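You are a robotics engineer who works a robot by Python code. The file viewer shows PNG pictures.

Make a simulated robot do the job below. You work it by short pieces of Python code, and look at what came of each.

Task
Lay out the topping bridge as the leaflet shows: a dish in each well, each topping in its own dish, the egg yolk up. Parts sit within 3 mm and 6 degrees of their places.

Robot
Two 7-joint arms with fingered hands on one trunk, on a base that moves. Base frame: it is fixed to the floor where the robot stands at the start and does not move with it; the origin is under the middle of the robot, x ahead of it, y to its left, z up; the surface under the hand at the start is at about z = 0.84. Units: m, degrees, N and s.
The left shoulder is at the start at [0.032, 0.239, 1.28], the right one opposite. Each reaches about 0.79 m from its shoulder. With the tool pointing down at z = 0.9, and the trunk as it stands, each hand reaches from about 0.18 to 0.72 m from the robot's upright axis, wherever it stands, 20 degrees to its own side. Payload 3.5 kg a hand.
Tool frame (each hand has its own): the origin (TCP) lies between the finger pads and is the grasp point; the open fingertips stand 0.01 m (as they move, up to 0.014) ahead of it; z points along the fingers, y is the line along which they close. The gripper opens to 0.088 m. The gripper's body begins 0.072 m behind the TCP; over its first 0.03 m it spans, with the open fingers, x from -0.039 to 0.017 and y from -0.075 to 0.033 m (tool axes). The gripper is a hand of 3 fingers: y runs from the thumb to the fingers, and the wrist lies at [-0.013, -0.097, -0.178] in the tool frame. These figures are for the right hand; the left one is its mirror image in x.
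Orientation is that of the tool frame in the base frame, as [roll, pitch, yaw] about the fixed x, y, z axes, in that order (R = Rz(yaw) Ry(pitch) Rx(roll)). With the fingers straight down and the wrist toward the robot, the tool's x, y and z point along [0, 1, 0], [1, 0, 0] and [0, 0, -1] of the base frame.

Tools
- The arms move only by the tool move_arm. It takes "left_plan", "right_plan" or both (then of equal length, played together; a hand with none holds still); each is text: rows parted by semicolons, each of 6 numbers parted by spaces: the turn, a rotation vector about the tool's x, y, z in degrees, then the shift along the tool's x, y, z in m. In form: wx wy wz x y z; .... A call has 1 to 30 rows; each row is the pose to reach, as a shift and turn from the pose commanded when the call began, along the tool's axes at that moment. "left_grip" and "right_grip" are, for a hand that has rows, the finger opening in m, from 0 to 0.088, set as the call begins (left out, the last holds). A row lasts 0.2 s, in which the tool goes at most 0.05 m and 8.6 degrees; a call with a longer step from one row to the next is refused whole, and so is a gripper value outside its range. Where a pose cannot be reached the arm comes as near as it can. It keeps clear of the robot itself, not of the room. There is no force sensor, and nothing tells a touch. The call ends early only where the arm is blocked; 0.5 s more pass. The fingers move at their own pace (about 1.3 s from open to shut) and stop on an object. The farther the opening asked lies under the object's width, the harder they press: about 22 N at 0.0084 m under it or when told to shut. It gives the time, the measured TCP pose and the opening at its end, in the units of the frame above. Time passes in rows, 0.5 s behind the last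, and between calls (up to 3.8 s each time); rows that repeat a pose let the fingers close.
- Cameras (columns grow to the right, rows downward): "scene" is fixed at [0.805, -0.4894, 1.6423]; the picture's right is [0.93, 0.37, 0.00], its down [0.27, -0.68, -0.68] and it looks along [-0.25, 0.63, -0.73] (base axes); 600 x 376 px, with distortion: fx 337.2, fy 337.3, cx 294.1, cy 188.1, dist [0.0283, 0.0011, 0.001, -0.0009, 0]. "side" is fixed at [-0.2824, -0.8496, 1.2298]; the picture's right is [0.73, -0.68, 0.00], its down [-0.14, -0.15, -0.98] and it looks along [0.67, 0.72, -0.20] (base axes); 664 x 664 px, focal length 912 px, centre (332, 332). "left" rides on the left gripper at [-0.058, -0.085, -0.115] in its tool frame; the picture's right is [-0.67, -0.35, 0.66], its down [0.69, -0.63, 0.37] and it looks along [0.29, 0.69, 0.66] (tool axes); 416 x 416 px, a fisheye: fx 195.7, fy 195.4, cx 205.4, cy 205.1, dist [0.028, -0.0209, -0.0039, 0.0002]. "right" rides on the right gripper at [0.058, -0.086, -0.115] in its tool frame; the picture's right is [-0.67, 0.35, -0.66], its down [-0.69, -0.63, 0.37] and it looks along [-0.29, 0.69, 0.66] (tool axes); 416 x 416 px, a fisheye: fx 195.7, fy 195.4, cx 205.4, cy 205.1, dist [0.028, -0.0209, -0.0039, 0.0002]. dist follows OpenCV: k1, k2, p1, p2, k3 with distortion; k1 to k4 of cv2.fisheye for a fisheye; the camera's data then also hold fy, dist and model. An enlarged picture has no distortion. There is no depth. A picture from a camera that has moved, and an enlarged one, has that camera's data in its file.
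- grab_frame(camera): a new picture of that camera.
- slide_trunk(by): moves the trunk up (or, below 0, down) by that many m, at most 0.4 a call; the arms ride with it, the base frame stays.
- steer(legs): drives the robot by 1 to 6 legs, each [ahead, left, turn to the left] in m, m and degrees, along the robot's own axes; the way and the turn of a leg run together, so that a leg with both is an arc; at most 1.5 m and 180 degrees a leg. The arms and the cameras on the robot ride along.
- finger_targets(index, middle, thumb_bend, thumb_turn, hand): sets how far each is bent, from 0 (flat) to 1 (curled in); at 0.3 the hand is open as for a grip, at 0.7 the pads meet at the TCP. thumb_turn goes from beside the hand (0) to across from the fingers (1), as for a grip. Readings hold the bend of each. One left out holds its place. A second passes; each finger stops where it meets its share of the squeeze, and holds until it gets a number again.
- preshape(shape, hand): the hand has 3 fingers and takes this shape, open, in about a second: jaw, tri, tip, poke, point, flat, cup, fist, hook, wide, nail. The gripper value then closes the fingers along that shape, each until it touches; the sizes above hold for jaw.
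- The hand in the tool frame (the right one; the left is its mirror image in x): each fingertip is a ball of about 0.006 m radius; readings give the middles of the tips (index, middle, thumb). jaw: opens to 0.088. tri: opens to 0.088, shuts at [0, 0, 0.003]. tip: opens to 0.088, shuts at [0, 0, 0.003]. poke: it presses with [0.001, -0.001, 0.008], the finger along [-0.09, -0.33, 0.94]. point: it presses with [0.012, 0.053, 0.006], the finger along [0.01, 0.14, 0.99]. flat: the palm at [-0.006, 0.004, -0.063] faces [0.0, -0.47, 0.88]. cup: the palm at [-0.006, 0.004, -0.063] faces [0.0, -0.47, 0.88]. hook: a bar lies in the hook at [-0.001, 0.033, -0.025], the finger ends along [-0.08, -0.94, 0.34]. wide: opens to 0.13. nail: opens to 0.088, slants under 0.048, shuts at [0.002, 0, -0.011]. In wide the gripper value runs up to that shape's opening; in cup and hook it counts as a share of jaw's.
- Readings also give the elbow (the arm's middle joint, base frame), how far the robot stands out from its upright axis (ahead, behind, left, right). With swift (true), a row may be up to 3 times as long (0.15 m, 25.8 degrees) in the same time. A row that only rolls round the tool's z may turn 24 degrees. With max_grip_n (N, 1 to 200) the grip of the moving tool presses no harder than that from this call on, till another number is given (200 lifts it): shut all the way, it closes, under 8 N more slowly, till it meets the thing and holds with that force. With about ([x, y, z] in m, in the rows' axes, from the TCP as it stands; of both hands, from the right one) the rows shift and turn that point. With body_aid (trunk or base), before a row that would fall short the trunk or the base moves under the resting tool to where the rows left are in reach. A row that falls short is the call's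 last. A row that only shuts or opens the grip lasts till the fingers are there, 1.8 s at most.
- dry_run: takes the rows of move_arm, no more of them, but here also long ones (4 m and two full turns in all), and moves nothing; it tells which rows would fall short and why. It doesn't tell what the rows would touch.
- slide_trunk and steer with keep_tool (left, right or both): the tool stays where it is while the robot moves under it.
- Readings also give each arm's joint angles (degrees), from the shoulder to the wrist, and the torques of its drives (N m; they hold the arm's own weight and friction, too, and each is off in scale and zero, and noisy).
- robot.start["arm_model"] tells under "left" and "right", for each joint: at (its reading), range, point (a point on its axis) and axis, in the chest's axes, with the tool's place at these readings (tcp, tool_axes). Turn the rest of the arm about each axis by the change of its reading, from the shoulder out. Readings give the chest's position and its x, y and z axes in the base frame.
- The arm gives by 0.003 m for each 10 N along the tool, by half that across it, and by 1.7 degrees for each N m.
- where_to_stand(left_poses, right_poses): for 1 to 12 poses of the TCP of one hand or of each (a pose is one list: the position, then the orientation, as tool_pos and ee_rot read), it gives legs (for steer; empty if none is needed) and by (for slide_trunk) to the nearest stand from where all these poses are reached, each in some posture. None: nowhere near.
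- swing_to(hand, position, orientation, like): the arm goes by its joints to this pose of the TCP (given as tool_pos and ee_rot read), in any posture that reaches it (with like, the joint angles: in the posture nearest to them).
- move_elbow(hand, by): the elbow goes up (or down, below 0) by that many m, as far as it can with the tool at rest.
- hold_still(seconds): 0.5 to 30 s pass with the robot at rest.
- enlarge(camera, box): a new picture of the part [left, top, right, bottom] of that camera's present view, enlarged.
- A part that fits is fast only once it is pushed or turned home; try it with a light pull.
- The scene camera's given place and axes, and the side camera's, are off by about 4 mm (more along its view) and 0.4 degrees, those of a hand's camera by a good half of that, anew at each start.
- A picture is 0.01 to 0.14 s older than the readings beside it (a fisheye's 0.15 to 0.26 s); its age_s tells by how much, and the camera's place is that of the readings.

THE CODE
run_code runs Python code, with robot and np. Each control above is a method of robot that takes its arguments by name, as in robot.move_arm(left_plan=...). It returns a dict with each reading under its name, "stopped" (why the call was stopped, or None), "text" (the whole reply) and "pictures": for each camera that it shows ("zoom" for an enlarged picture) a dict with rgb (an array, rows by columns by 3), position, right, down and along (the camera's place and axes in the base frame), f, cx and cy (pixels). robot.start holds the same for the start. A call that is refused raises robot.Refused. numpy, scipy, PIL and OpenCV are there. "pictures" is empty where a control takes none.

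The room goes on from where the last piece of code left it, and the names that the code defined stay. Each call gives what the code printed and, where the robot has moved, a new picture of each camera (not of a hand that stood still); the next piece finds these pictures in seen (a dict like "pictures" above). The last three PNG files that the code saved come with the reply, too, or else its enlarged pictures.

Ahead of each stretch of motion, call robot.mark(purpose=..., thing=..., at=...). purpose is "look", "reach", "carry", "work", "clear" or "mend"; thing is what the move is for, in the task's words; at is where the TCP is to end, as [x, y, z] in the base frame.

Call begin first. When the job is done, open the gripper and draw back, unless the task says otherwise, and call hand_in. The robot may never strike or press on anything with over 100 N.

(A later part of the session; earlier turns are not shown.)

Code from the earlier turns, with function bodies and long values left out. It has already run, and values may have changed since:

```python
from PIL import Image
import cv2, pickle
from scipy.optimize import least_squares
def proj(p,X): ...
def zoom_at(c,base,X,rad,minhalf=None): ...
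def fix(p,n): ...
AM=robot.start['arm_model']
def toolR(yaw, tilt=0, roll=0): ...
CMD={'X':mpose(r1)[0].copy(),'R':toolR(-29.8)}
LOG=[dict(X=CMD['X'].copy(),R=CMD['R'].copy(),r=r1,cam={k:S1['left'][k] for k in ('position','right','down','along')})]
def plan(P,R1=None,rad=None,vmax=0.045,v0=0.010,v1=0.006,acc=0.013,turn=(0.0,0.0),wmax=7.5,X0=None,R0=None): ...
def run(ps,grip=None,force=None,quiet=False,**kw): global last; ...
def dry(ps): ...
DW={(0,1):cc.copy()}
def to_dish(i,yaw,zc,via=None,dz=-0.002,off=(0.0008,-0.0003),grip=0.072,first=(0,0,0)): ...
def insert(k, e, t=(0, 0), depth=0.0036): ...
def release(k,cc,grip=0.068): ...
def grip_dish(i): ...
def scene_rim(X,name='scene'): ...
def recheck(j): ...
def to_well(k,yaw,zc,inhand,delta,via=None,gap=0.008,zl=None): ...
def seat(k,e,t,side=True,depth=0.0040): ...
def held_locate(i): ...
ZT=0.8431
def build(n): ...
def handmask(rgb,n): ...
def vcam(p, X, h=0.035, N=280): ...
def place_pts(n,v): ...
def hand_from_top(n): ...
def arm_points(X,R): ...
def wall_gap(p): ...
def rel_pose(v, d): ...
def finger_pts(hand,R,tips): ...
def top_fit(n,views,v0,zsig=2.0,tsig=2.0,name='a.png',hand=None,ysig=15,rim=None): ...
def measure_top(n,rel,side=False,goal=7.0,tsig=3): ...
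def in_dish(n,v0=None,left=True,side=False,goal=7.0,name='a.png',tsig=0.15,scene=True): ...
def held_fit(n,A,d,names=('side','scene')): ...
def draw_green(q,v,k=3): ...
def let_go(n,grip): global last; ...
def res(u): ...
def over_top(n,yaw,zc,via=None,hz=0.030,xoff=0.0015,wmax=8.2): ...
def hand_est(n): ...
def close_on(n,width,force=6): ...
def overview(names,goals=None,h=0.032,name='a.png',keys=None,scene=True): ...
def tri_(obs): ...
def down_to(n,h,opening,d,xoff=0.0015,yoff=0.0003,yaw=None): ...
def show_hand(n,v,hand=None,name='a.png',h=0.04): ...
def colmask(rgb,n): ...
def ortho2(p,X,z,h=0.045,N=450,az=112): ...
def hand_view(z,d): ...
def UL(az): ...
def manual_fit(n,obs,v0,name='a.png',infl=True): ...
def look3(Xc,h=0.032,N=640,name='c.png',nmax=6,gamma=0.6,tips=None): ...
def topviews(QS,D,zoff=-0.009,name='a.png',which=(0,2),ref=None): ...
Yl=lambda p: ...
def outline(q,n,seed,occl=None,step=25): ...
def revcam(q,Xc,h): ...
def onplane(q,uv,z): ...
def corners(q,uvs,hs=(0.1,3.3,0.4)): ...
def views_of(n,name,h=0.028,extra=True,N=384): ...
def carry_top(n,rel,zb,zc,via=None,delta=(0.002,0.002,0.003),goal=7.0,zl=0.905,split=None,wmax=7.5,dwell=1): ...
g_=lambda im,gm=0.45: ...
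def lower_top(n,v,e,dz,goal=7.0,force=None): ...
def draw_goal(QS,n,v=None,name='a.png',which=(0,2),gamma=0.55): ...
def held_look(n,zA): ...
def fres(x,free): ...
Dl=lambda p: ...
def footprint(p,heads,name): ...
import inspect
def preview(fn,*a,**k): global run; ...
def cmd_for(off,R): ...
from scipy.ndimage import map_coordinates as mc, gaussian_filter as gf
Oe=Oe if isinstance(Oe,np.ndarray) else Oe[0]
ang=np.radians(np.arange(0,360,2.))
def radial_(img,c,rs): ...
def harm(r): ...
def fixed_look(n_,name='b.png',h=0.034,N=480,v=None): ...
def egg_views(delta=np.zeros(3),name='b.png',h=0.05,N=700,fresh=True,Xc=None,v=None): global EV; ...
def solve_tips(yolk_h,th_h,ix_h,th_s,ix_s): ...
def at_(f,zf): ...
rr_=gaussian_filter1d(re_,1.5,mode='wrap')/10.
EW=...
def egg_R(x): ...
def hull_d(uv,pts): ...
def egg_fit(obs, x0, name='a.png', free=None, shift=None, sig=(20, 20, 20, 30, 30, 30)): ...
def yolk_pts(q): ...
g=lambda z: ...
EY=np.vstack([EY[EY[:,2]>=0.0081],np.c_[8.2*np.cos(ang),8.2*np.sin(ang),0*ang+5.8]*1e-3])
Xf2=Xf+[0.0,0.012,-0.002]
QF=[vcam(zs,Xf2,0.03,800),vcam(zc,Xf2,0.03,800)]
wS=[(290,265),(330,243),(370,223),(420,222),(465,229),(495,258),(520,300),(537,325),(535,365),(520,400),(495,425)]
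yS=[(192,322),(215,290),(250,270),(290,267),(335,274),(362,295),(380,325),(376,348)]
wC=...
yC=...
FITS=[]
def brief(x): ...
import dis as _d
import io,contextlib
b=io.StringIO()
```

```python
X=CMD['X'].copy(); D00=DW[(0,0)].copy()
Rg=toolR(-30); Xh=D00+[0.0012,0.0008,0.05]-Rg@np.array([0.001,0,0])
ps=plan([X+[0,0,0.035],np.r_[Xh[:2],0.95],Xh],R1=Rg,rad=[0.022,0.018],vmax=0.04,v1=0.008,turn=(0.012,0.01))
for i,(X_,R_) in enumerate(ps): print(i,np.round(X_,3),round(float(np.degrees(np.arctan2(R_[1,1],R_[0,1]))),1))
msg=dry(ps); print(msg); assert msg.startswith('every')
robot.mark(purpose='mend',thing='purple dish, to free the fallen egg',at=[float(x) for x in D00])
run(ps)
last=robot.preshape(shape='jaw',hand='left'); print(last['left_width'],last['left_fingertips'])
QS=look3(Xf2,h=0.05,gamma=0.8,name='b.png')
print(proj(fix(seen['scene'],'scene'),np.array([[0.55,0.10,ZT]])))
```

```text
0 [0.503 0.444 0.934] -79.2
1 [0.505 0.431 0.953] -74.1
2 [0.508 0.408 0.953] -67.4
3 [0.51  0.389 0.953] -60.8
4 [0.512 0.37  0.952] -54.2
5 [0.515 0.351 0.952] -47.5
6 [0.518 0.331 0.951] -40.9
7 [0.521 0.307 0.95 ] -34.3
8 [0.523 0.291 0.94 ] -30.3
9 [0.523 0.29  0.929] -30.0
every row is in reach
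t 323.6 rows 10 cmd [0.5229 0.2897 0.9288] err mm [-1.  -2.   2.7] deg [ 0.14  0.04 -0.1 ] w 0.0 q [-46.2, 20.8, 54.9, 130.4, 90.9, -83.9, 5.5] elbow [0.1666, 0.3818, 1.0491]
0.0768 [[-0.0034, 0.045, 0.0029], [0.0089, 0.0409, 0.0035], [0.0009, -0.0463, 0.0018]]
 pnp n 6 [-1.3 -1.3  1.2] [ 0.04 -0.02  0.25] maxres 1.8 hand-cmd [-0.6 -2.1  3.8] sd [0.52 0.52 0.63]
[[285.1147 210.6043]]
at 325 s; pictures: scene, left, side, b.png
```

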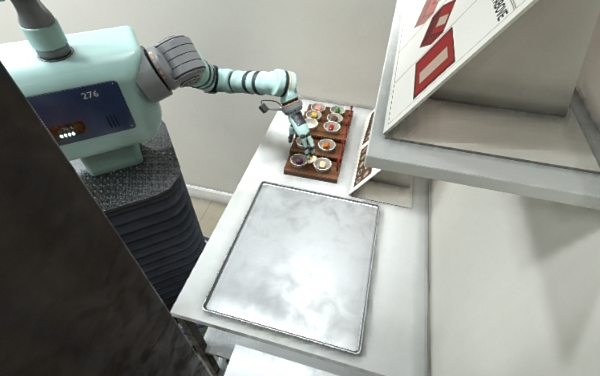

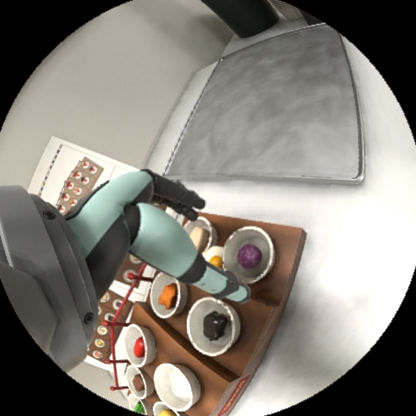

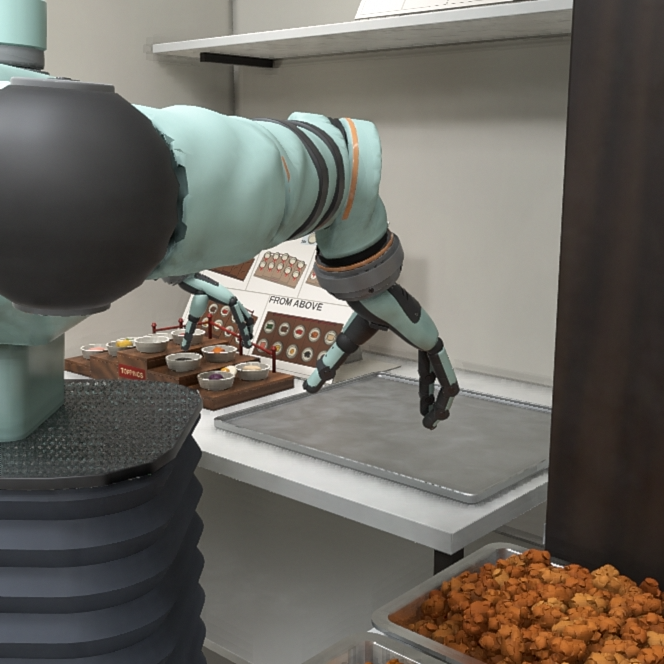

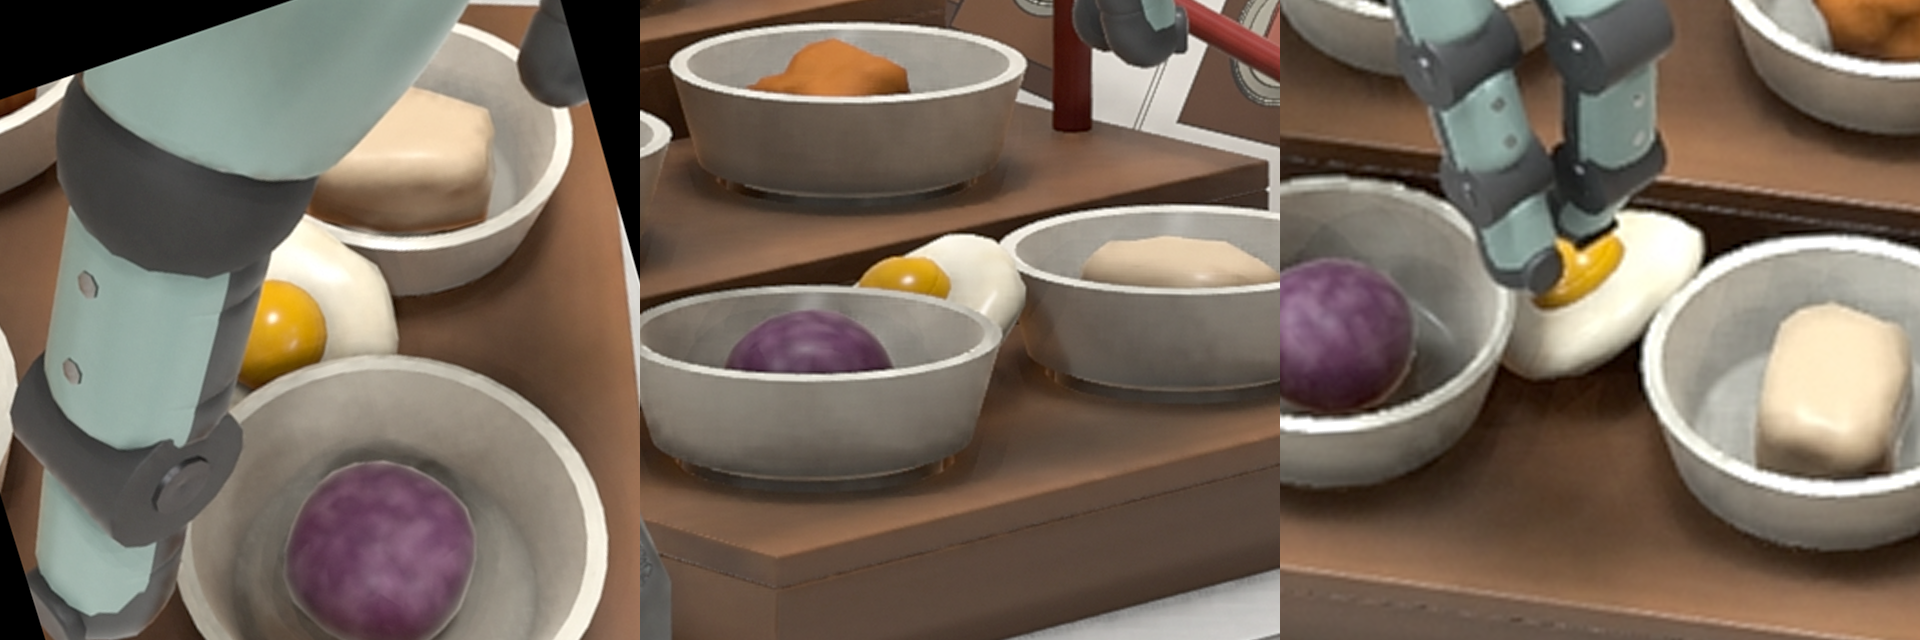

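```python
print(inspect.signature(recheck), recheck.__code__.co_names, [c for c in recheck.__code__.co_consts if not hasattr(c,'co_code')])
for k in ((0,0),(0,1)):
    try: print(k, recheck(k))
    except Exception as ex: print(k,'ERR',ex)
i1,q1_=fixed_look('purple'); i2,q2_=fixed_look('tan')
Image.fromarray(np.vstack([i1,i2])).save('b.png')
print(DW[(0,0)],DW[(0,1)])
```

```text
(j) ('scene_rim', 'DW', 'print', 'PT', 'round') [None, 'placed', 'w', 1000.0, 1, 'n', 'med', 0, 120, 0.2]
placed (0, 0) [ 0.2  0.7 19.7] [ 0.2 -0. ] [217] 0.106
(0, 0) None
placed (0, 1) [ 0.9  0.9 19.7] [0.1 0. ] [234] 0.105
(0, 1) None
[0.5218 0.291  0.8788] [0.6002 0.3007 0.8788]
at 325 s; pictures: b.png
```

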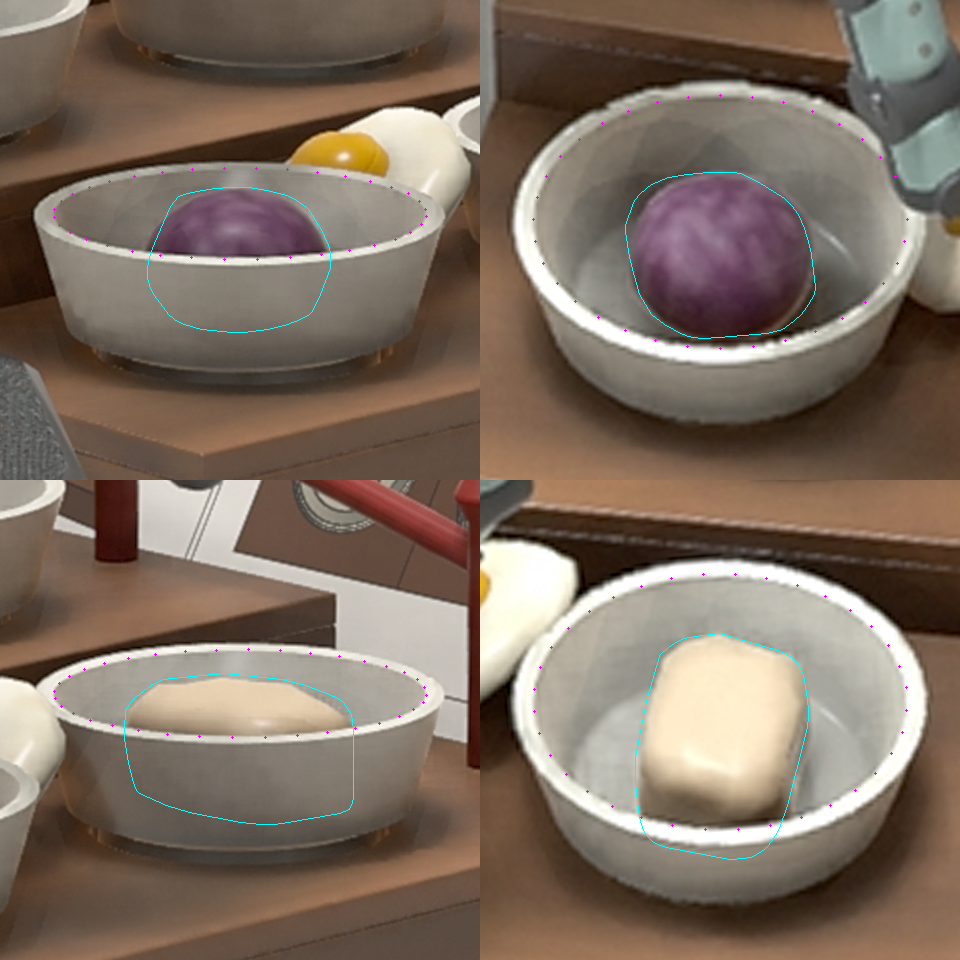

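```python
D00=DW[(0,0)].copy(); R=CMD['R']
Xg=D00+[0.0007,0.0019,-0.0030]-R@np.array([0.001,0,0])
ps=plan([np.r_[Xg[:2],0.905],Xg],rad=[0.01],v0=0.01,v1=0.005,acc=0.01)
print(len(ps),Xg)
run(ps,grip=0.070)
QS=look3(D00-[0,0,0.004],h=0.055,gamma=0.8,name='b.png')
```

```text
4 [0.522  0.292  0.8758]
t 326.0 rows 4 cmd [0.522  0.292  0.8758] err mm [-0.7 -1.2  3.6] deg [ 0.19  0.12 -0.1 ] w 0.0721 q [-42.1, 14.8, 51.1, 124.8, 84.8, -80.8, -3.8] elbow [0.159, 0.3502, 1.0235]
 pnp n 4 [ 0.6 -0.1 -1.6] [-0.03 -0.04 -0.  ] maxres 0.9 hand-cmd [-0.7 -0.8  2.7] sd [0.5  0.45 0.53]
at 326 s; pictures: scene, left, side, b.png
```

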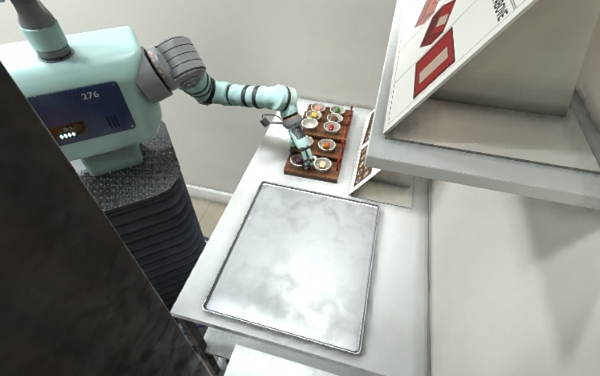

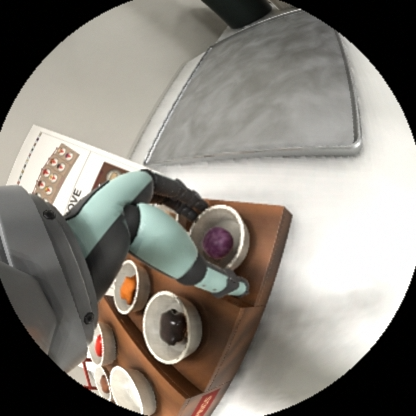

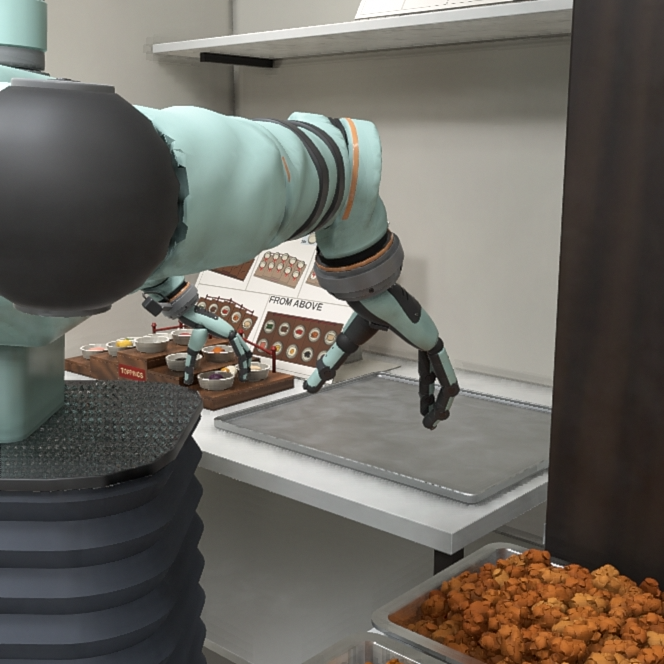

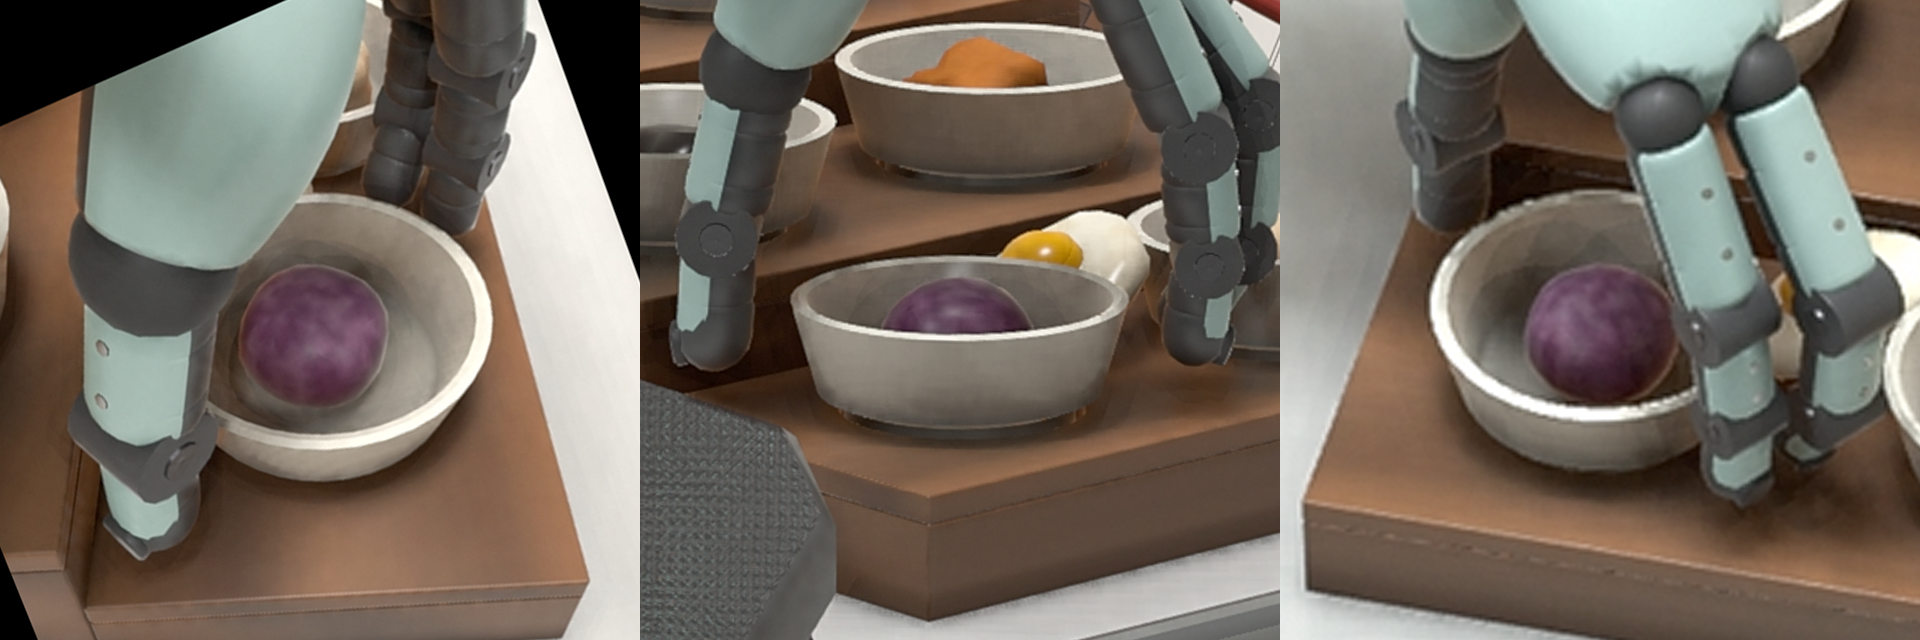

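```python
run([(CMD['X'].copy(),CMD['R'])]*2,grip=0.044,force=4)
print(last['left_fingertips'])
QS=look3(D00-[0,0,0.004],h=0.055,gamma=0.8,name='b.png')
```

```text
t 327.3 rows 2 cmd [0.522  0.292  0.8758] err mm [-1.1 -2.2  1.7] deg [ 0.14  0.04 -0.1 ] w 0.0515 q [-42.0, 14.8, 51.0, 124.7, 84.8, -80.8, -3.9] elbow [0.1565, 0.3529, 1.0236]
[[-0.0059, 0.0284, 0.0039], [0.0088, 0.0292, 0.0028], [0.0002, -0.0328, 0.0033]]
 pnp n 3 [-0.  -0.2  0.5] [0.02 0.01 0.18] maxres 1.2 hand-cmd [-0.4 -1.9  3. ] sd [0.5  0.49 0.56]
at 327 s; pictures: scene, left, side, b.png
```

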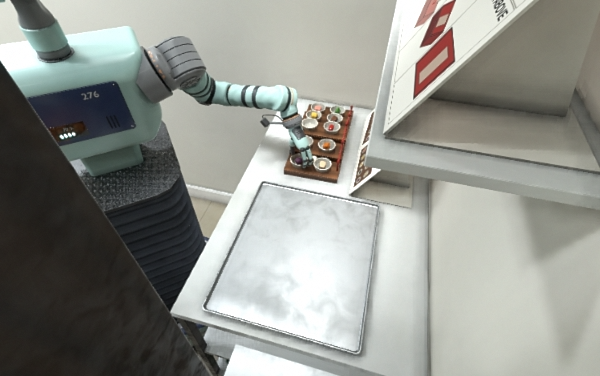

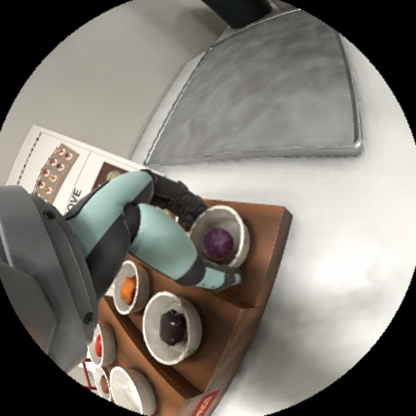

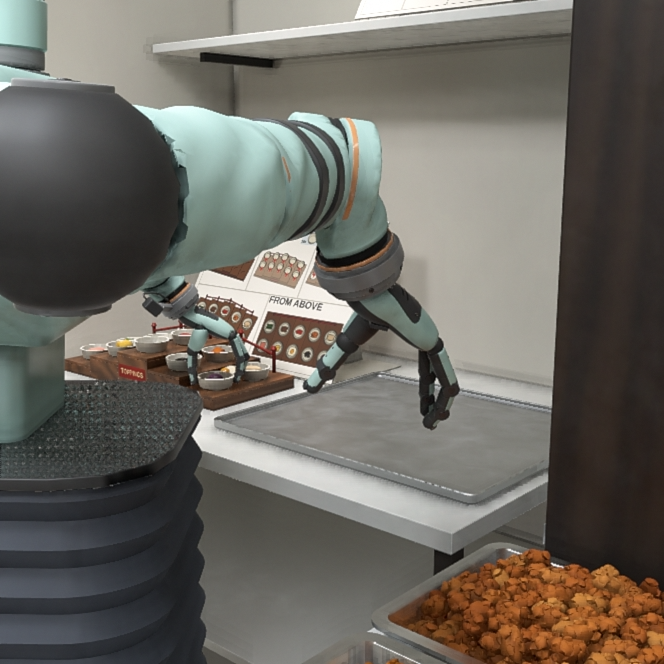

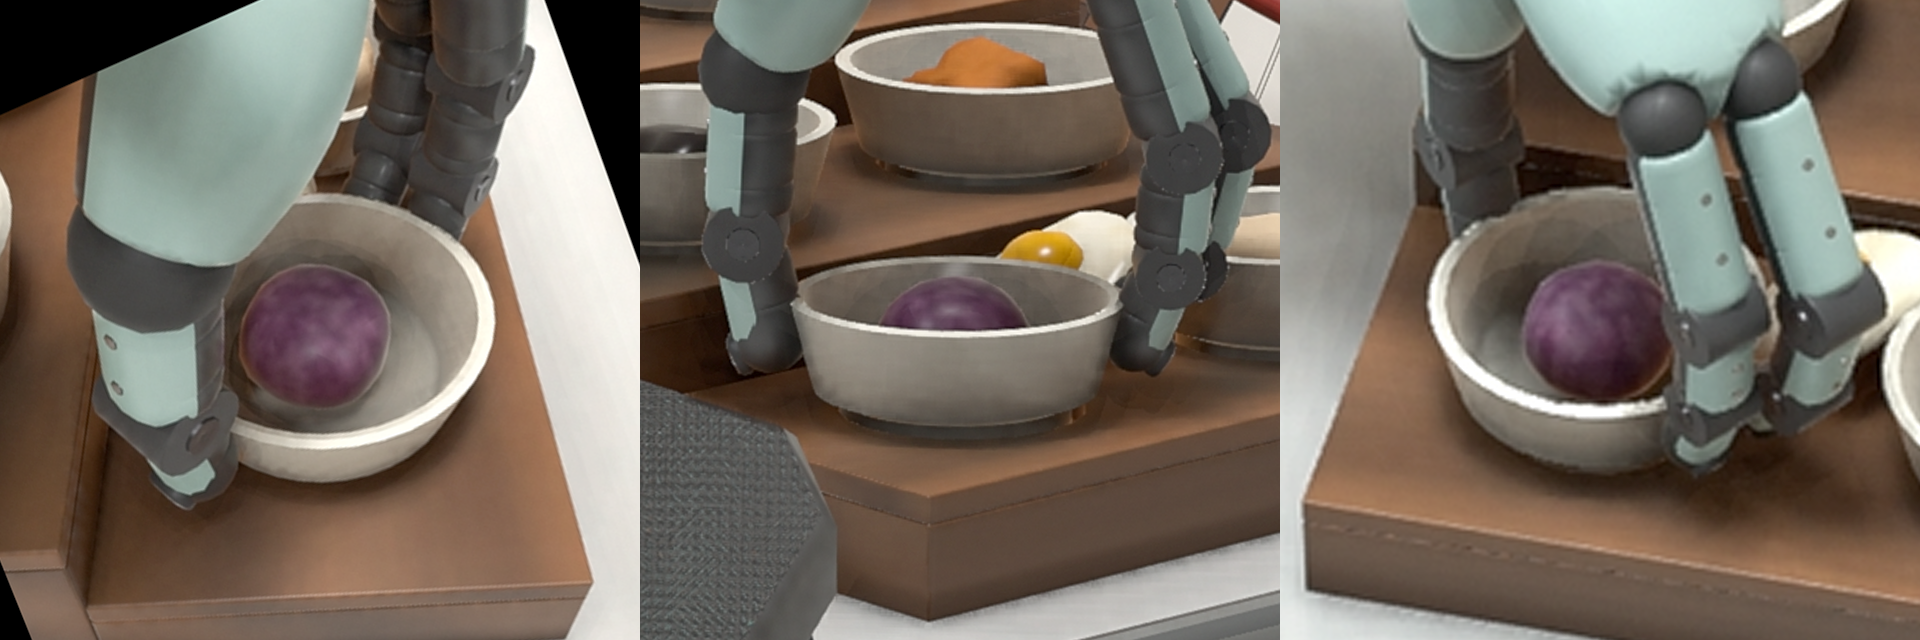

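```python
X=CMD['X'].copy(); R=CMD['R']; X_seat=X.copy(); R_seat=R.copy()
XA=np.array([0.553,0.095,0.8657])
first=[(X+[0,0,0.003],R),(X+[-0.0002,-0.0002,0.008],R)]
ps=first+plan([X+[-0.002,-0.003,0.02],np.r_[XA[:2],0.893],XA],rad=[0.008,0.02],vmax=0.036,v0=0.008,v1=0.003,acc=0.009,X0=first[-1][0],R0=R)
for i,(X_,R_) in enumerate(ps): print(i,np.round(X_,4))
msg=dry(ps); print(msg); assert msg.startswith('every')
robot.mark(purpose='mend',thing='purple dish aside, to free the fallen egg',at=[float(x) for x in XA])
run(ps)
Xc=XA+[0,0,-0.008]
z1=vcam(fix(zoom_at('side',seen['side'],Xc,0.06),'side'),Xc,0.05,600)
zs=fix(zoom_at('side',seen['side'],Xf2,0.05),'side'); zc=fix(zoom_at('scene',seen['scene'],Xf2,0.05),'scene')
Image.fromarray(np.hstack([(255*(q['rgb']/255.)**0.8).astype(np.uint8) for q in (z1,vcam(zs,Xf2,0.04,600),vcam(zc,Xf2,0.04,600))])).save('a.png')
```

```text
0 [0.522  0.292  0.8788]
1 [0.5218 0.2918 0.8838]
2 [0.5206 0.287  0.8942]
3 [0.5237 0.2674 0.8955]
4 [0.5285 0.2393 0.8951]
5 [0.5342 0.2054 0.8946]
6 [0.54   0.1714 0.8941]
7 [0.5455 0.1392 0.8936]
8 [0.5499 0.1134 0.8932]
9 [0.5526 0.0973 0.8844]
10 [0.553  0.095  0.8719]
11 [0.553  0.095  0.8657]
every row is in reach
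t 330.2 rows 12 cmd [0.553  0.095  0.8657] err mm [-1.6 -0.1  0.1] deg [ 0.19  0.12 -0.1 ] w 0.0503 q [-21.6, 13.1, 24.4, 134.1, 52.5, -92.7, 27.4] elbow [0.2313, 0.2808, 0.9516]
at 330 s; pictures: scene, left, side, a.png
```

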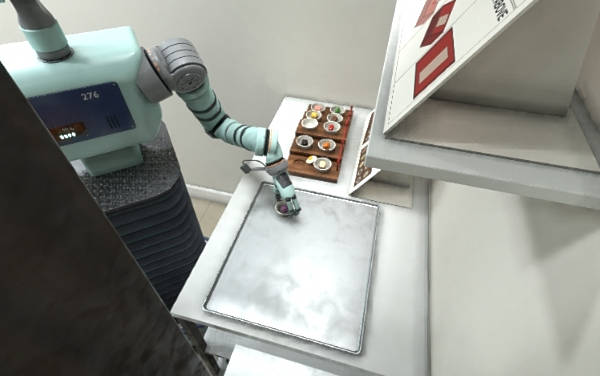

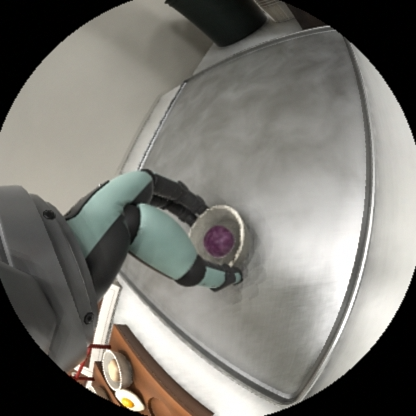

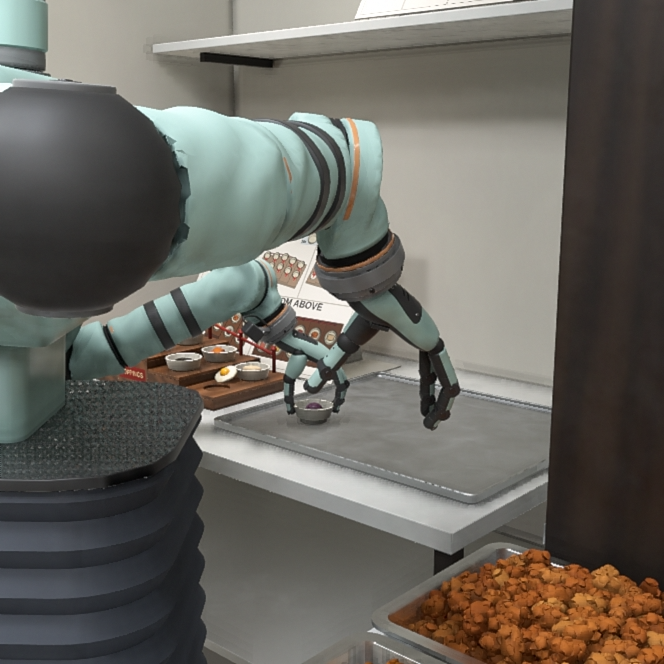

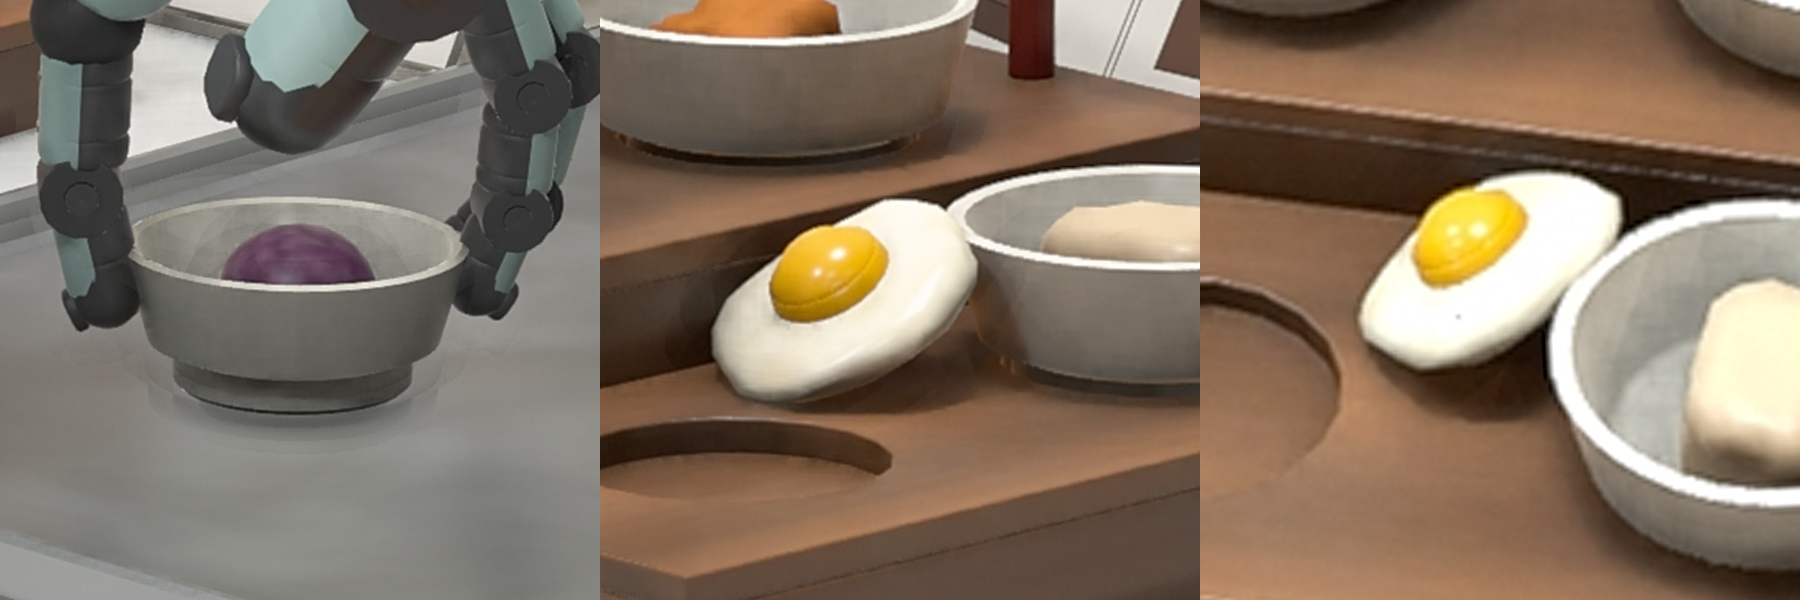

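```python
X=CMD['X'].copy(); R=CMD['R']
run([(X-[0,0,0.0009],R)],quiet=True)
run([(CMD['X'].copy(),R)]*2,grip=0.068)
X_aside=CMD['X'].copy()
zs=fix(zoom_at('side',seen['side'],Xf2+[-0.003,0.006,0],0.034),'side'); zc=fix(zoom_at('scene',seen['scene'],Xf2+[-0.003,0.006,0],0.034),'scene')
QF=[vcam(zs,Xf2+[-0.003,0.006,0],0.026,800),vcam(zc,Xf2+[-0.003,0.006,0],0.026,800)]
Image.fromarray(np.hstack([q['rgb'] for q in QF])).save('a.png')
def white_pts(q,thr,n=60):
    im=q['rgb'].astype(float); g_=gf(im[...,1],1.0)
    m=(g_>thr)&(im[...,2]>0.6*im[...,0])|((im[...,0]-im[...,2])/(im[...,0]+1)>0.62)&(im[...,0]>150)
    return m
```

```text
t 332.0 rows 2 cmd [0.553  0.095  0.8648] err mm [-1.4 -1.3  1.2] deg [ 0.19  0.12 -0.1 ] w 0.0705 q [-21.6, 13.0, 24.3, 134.0, 52.2, -92.5, 27.3] elbow [0.2323, 0.2792, 0.9537]
at 332 s; pictures: scene, left, side, a.png
```

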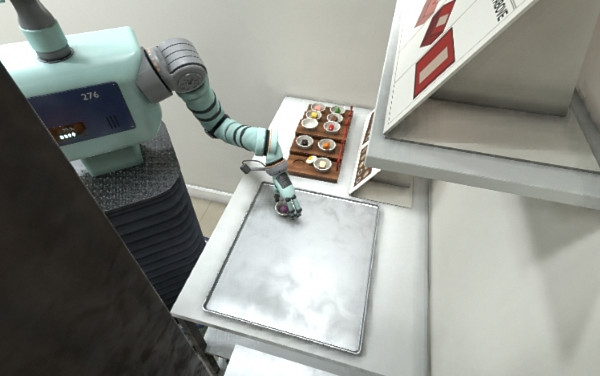

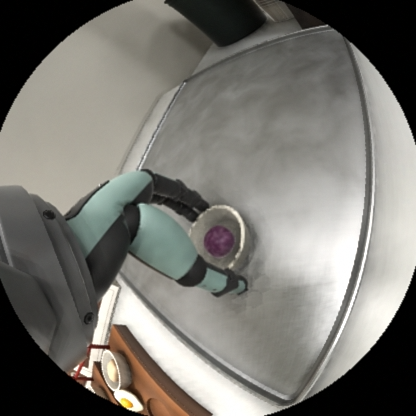

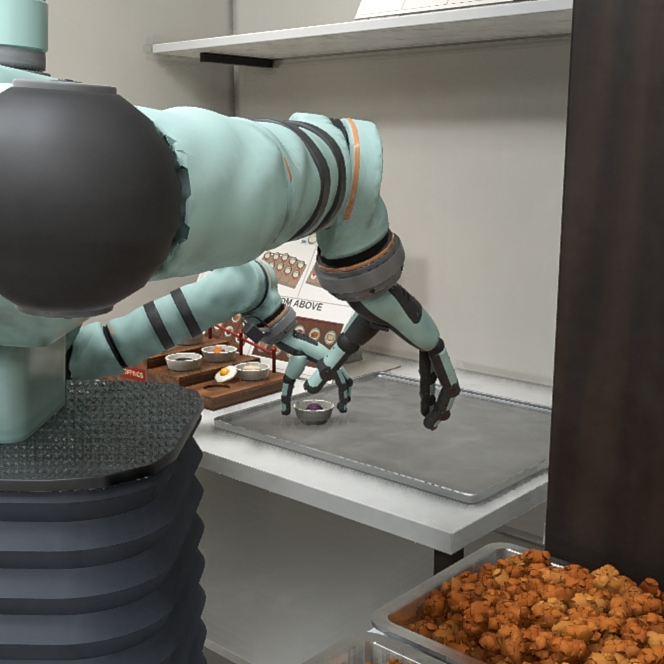

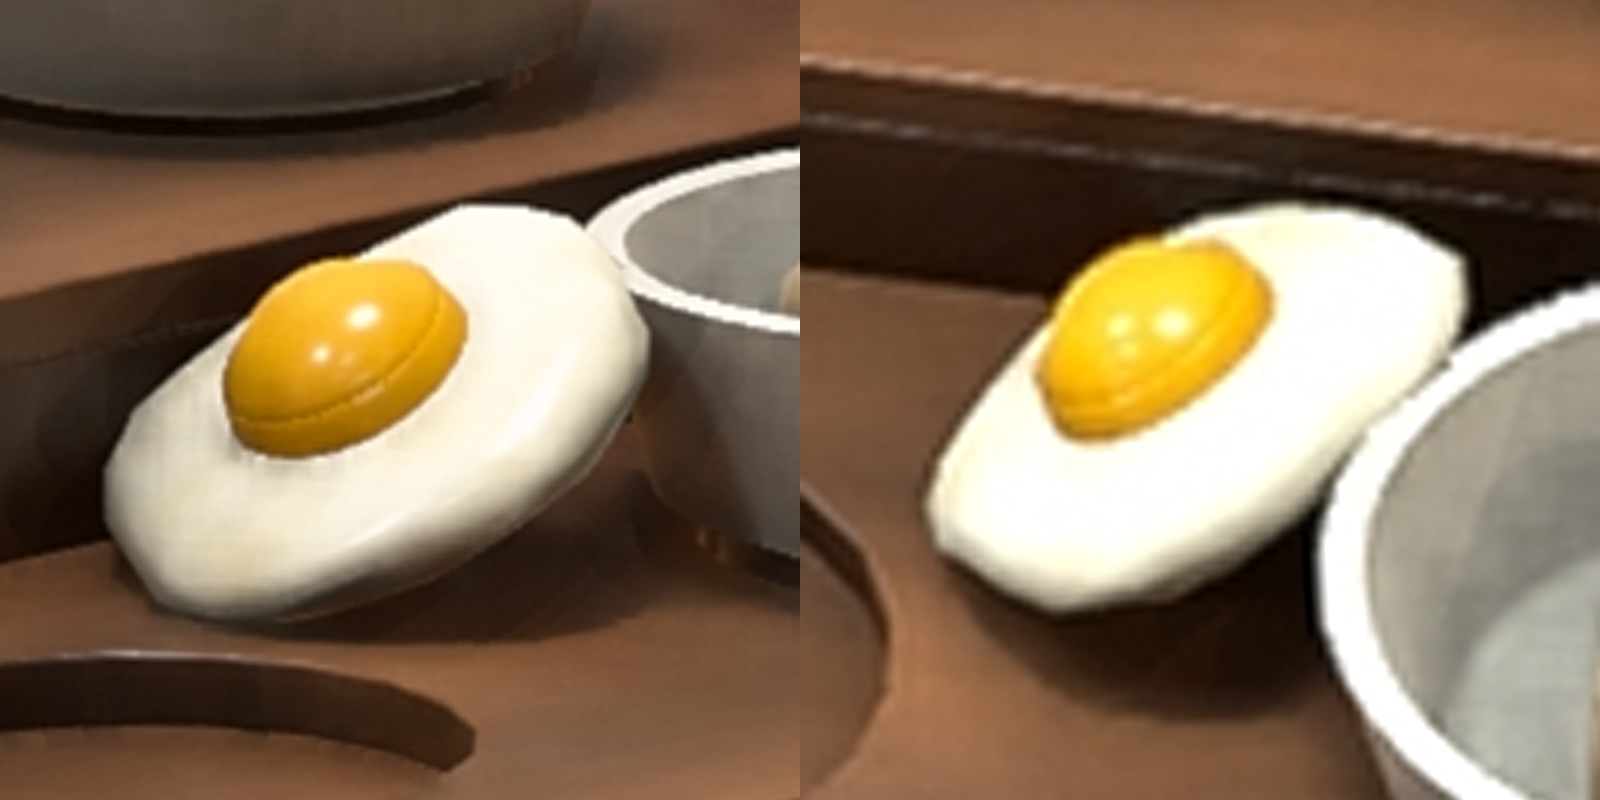

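```python
wS=[(460,206),(505,205),(550,210),(582,226),(610,262),(630,295),(648,325),(647,365),(630,415),(590,468),(540,507),(480,553),(400,588),(330,608),(270,620),(215,617),(160,604),(125,565),(106,520),(105,468),(132,410),(180,368),(240,322),(360,255),(410,230)]
yS=[(300,265),(340,258),(385,258),(420,265),(450,295),(467,322),(460,355),(430,398),(380,433),(330,452),(280,457),(245,445),(228,410),(222,375),(235,340),(262,297)]
wC=[(365,237),(420,215),(500,203),(560,207),(610,228),(660,260),(668,295),(655,340),(520,472),(450,545),(380,592),(310,606),(255,610),(200,590),(140,548),(128,510),(145,460),(190,400),(240,335)]
yC=[(355,238),(410,240),(450,262),(472,295),(460,335),(420,380),(360,420),(300,440),(265,432),(245,400),(237,365),(252,320),(285,275),(320,250)]
def mk_model(zo=0,dx=0,dy=0,ys=1,th=1,gr=0):
    global EW,EY
    EW=np.vstack([np.c_[(rr_+gr-dr)*np.cos(ang)+dx,(rr_+gr-dr)*np.sin(ang)+dy,0*ang+z*th] for dr,z in ((1.6,0.2),(0.4,1.2),(0.1,2.4),(0.7,3.6),(2.2,4.7))])*1e-3
    a2,b2=np.meshgrid(np.radians(np.arange(0,360,10)),np.radians(np.arange(0,91,10)))
    EY=np.vstack([np.c_[(8.5*ys*np.cos(a2)*np.cos(b2)).ravel(),(8.5*ys*np.sin(a2)*np.cos(b2)).ravel(),(8.2+zo+4.3*np.sin(b2)).ravel()],np.c_[8.3*ys*np.cos(ang[::4]),8.3*ys*np.sin(ang[::4]),0*ang[::4]+5.8+zo]])*1e-3
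def rs_all(x):
    mk_model(x[6],x[7],x[8],x[9],x[10],x[11]); R=egg_R(x); r=[]
    for q,w,y in ((QF[0],wS,yS),(QF[1],wC,yC)):
        o=x[:3]*1e-3; s=np.linalg.norm(o-q['position'])/q['f']*1e3
        r+= [hull_d(proj(q,o+EW@R.T),w)*s/0.2, hull_d(proj(q,o+EY@R.T),y)*s/0.2]
    r.append((x[6:]-[0,0,0,1,1,0])/[1,0.4,0.4,0.05,0.3,0.4])
    return np.concatenate(r)
RS=[]
for y0_ in range(-180,180,30):
    s=least_squares(rs_all,np.r_[559,313.5,869,y0_,0,-33,0,0,0,1,1,0],loss='soft_l1'); RS.append((s.cost,s.x)); print(round(s.cost,1),s.x.round(2))
xb=min(RS,key=lambda t:t[0])[1]
R_e=egg_R(xb); ims=[]
for q in QF:
    gx_,gy_=np.meshgrid(np.linspace(-0.026,0.026,520),np.linspace(0.026,-0.026,520))
    Pw_=xb[:3]*1e-3+np.c_[gx_.ravel(),gy_.ravel(),0*gx_.ravel()+0.0028]@R_e.T
    uv_=proj(q,Pw_).astype(np.float32).reshape(520,520,2)
    ims.append(cv2.remap(q['rgb'],uv_[...,0],uv_[...,1],cv2.INTER_LINEAR))
Image.fromarray(np.hstack(ims+[Oe[20:540,20:540]])).save('a.png')
```

```text
66.8 [ 558.54  314.03  868.45 -209.51   -0.32  -32.43    0.15    0.36   -0.1     0.96    0.99    0.46]
59.0 [ 557.98  314.04  868.98 -117.72    0.32  -30.88   -0.58    0.56    0.34    0.96    0.81    0.48]
59.0 [ 557.98  314.04  868.99 -117.85    0.31  -30.89   -0.57    0.57    0.34    0.96    0.81    0.48]
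59.6 [ 557.83  314.11  869.24 -116.38    0.95  -30.87   -0.86    0.48    0.31    0.95    0.65    0.58]
39.3 [558.46 314.01 868.49 -25.68  -0.19 -31.99   0.1    0.16  -0.01   0.96   0.96   0.42]
39.3 [558.46 314.01 868.49 -25.67  -0.16 -31.98   0.09   0.16  -0.01   0.96   0.95   0.42]
39.3 [558.46 314.01 868.49 -25.67  -0.16 -31.98   0.09   0.16  -0.01   0.96   0.95   0.42]
91.9 [558.27 314.17 868.52  53.55   0.74 -30.79  -0.06   0.57  -0.28   0.95   0.85   0.46]
74.1 [558.48 313.91 868.26  76.83  -1.29 -31.21   0.25   0.29  -0.1    0.96   1.04   0.66]
74.1 [558.48 313.91 868.27  76.84  -1.29 -31.21   0.25   0.29  -0.1    0.96   1.03   0.66]
66.8 [558.49 314.04 868.52 149.75  -0.2  -32.38   0.06   0.33  -0.06   0.96   0.97   0.46]
66.8 [558.49 314.04 868.52 149.75  -0.2  -32.37   0.06   0.33  -0.06   0.96   0.97   0.46]
at 332 s; pictures: a.png
```

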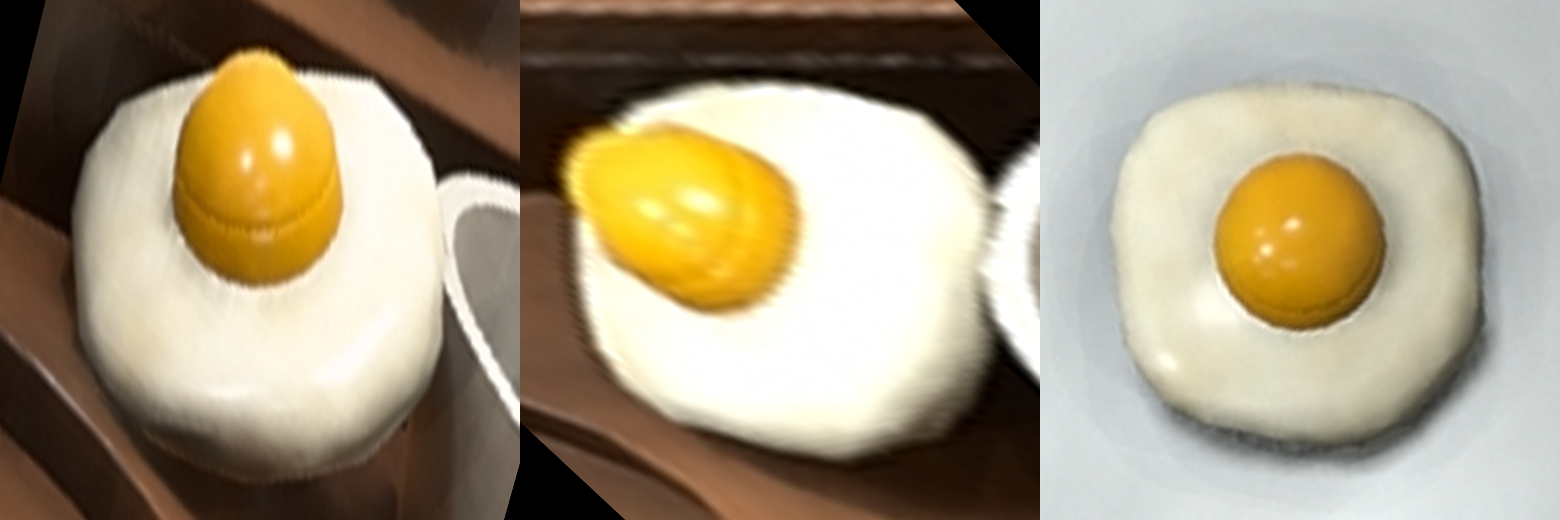

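```python
xb[:]=min(RS,key=lambda t:t[0])[1]; mk_model(*xb[6:]); R_e=egg_R(xb); O_e=xb[:3]*1e-3; n_e=R_e[:,2]; print(n_e)
Rk_=toolR(0,35.5); print(Rk_)
p_t=np.array([0.0013,0.001,0.0022])
Xk_=O_e+0.011*n_e-Rk_@p_t; print('grasp tcp',Xk_)
Xh=Xk_+0.022*n_e-np.array([-0.001,-0.002,0.002])
X=CMD['X'].copy()
ps=plan([X+[0,0,0.045],np.array([0.535,0.29,0.93]),Xh],R1=Rk_,rad=[0.025,0.025],vmax=0.04,v1=0.006,turn=(0.03,0.01))
for i,(X_,R_) in enumerate(ps): print(i,np.round(X_,4),np.round(R_[:,2],2))
print(dry(ps+[(Xk_,Rk_)]))
Rp_=toolR(-57,3.5)
ps2=plan([Xk_+0.03*n_e,np.array([0.52,0.36,0.955]),np.r_[DW[(2,0)][:2],0.955],DW[(2,0)]],R1=Rp_,X0=Xk_,R0=Rk_,turn=(0.02,0.02))
print(len(ps2),dry(ps[1::2]+[(Xk_,Rk_)]+ps2))
print([ (j['range']) for j in AM['left']] if isinstance(AM['left'],list) else {k:(v if k!='joints' else 0) for k,v in AM['left'].items()})
```

```text
[-0.5297  0.0027  0.8482]
[[ 0.      0.8141  0.5807]
 [ 1.      0.      0.    ]
 [ 0.      0.5807 -0.8141]]
grasp tcp [0.5505 0.3127 0.879 ]
0 [0.553  0.095  0.8809] [ 0. -0. -1.]
1 [0.5522 0.1041 0.9069] [ 0.02 -0.01 -1.  ]
2 [0.5488 0.1407 0.9145] [ 0.11 -0.02 -0.99]
3 [0.5458 0.1733 0.9179] [ 0.21 -0.04 -0.98]
4 [0.543 0.203 0.921] [ 0.3  -0.04 -0.95]
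5 [0.5403 0.2328 0.9241] [ 0.4  -0.04 -0.92]
6 [0.5373 0.2653 0.9274] [ 0.49 -0.02 -0.87]
7 [0.5366 0.2947 0.9201] [ 0.55 -0.01 -0.83]
8 [0.5386 0.3084 0.9045] [ 0.58 -0.   -0.81]
9 [0.5399 0.3148 0.8957] [ 0.58  0.   -0.81]
every row is in reach
12 every row is in reach
{'at': [39.89, 3.52, 6.71, 118.06, 73.01, -163.02, 77.42], 'range': [[-66.0, 170.0], [-23.0, 147.0], [-147.0, 147.0], [2.0, 144.0], [-164.0, 164.0], [-164.0, 164.0], [-172.0, 172.0]], 'point': [[0.0368, 0.1734, 0.0011], [0.0495, 0.2394, 0.0055], [0.106, 0.2389, -0.065], [0.2602, 0.2356, -0.2115], [0.3227, 0.2287, -0.139], [0.399, 0.2167, 0.0394], [0.4335, 0.2167, -0.0034]], 'axis': [[0.0007, -0.9554, -0.2952], [0.7658, -0.1893, 0.6146], [-0.6251, 0.0057, 0.7805], [-0.0608, -0.9973, -0.0414], [-0.3927, 0.062, -0.9176], [-0.9717, -0.1886, -0.142], [-0.6284, 0.0003, 0.7779]], 'slides': [False, False, False, False, False, False, False], 'tcp': [0.5018, 0.2039, -0.1351], 'tool_axes': [[0.0, 1.0, -0.0004], [0.9994, 0.0, 0.0338], [0.0338, -0.0004, -0.9994]], 'P': array([[ 0.0368,  0.1734,  0.0011],
       [ 0.0495,  0.2394,  0.0055],
       [ 0.106 ,  0.2389, -0.065 ],
       [ 0.2602,  0.2356, -0.2115],
       [ 0.3227,  0.2287, -0.139 ],
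       [ 0.399 ,  0.2167,  0.0394],
       [ 0.4335,  0.2167, -0.0034]]), 'A': array([[ 0.0007, -0.9554, -0.2952],
       [ 0.7658, -0.1893,  0.6146],
       [-0.6251,  0.0057,  0.7805],
       [-0.0608, -0.9973, -0.0414],
       [-0.3927,  0.062 , -0.9176],
       [-0.9717, -0.1886, -0.142 ],
       [-0.6284,  0.0003,  0.7779]]), 'rg': array([[ -66.,  170.],
       [ -23.,  147.],
       [-147.,  147.],
       [   2.,  144.],
       [-164.,  164.],
       [-164.,  164.],
       [-172.,  172.]]), 'T': array([[ 0.    ,  0.9994,  0.0338],
       [ 1.    ,  0.    , -0.0004],
       [-0.0004,  0.0338, -0.9994]])}
at 332 s; pictures: scene, side
```

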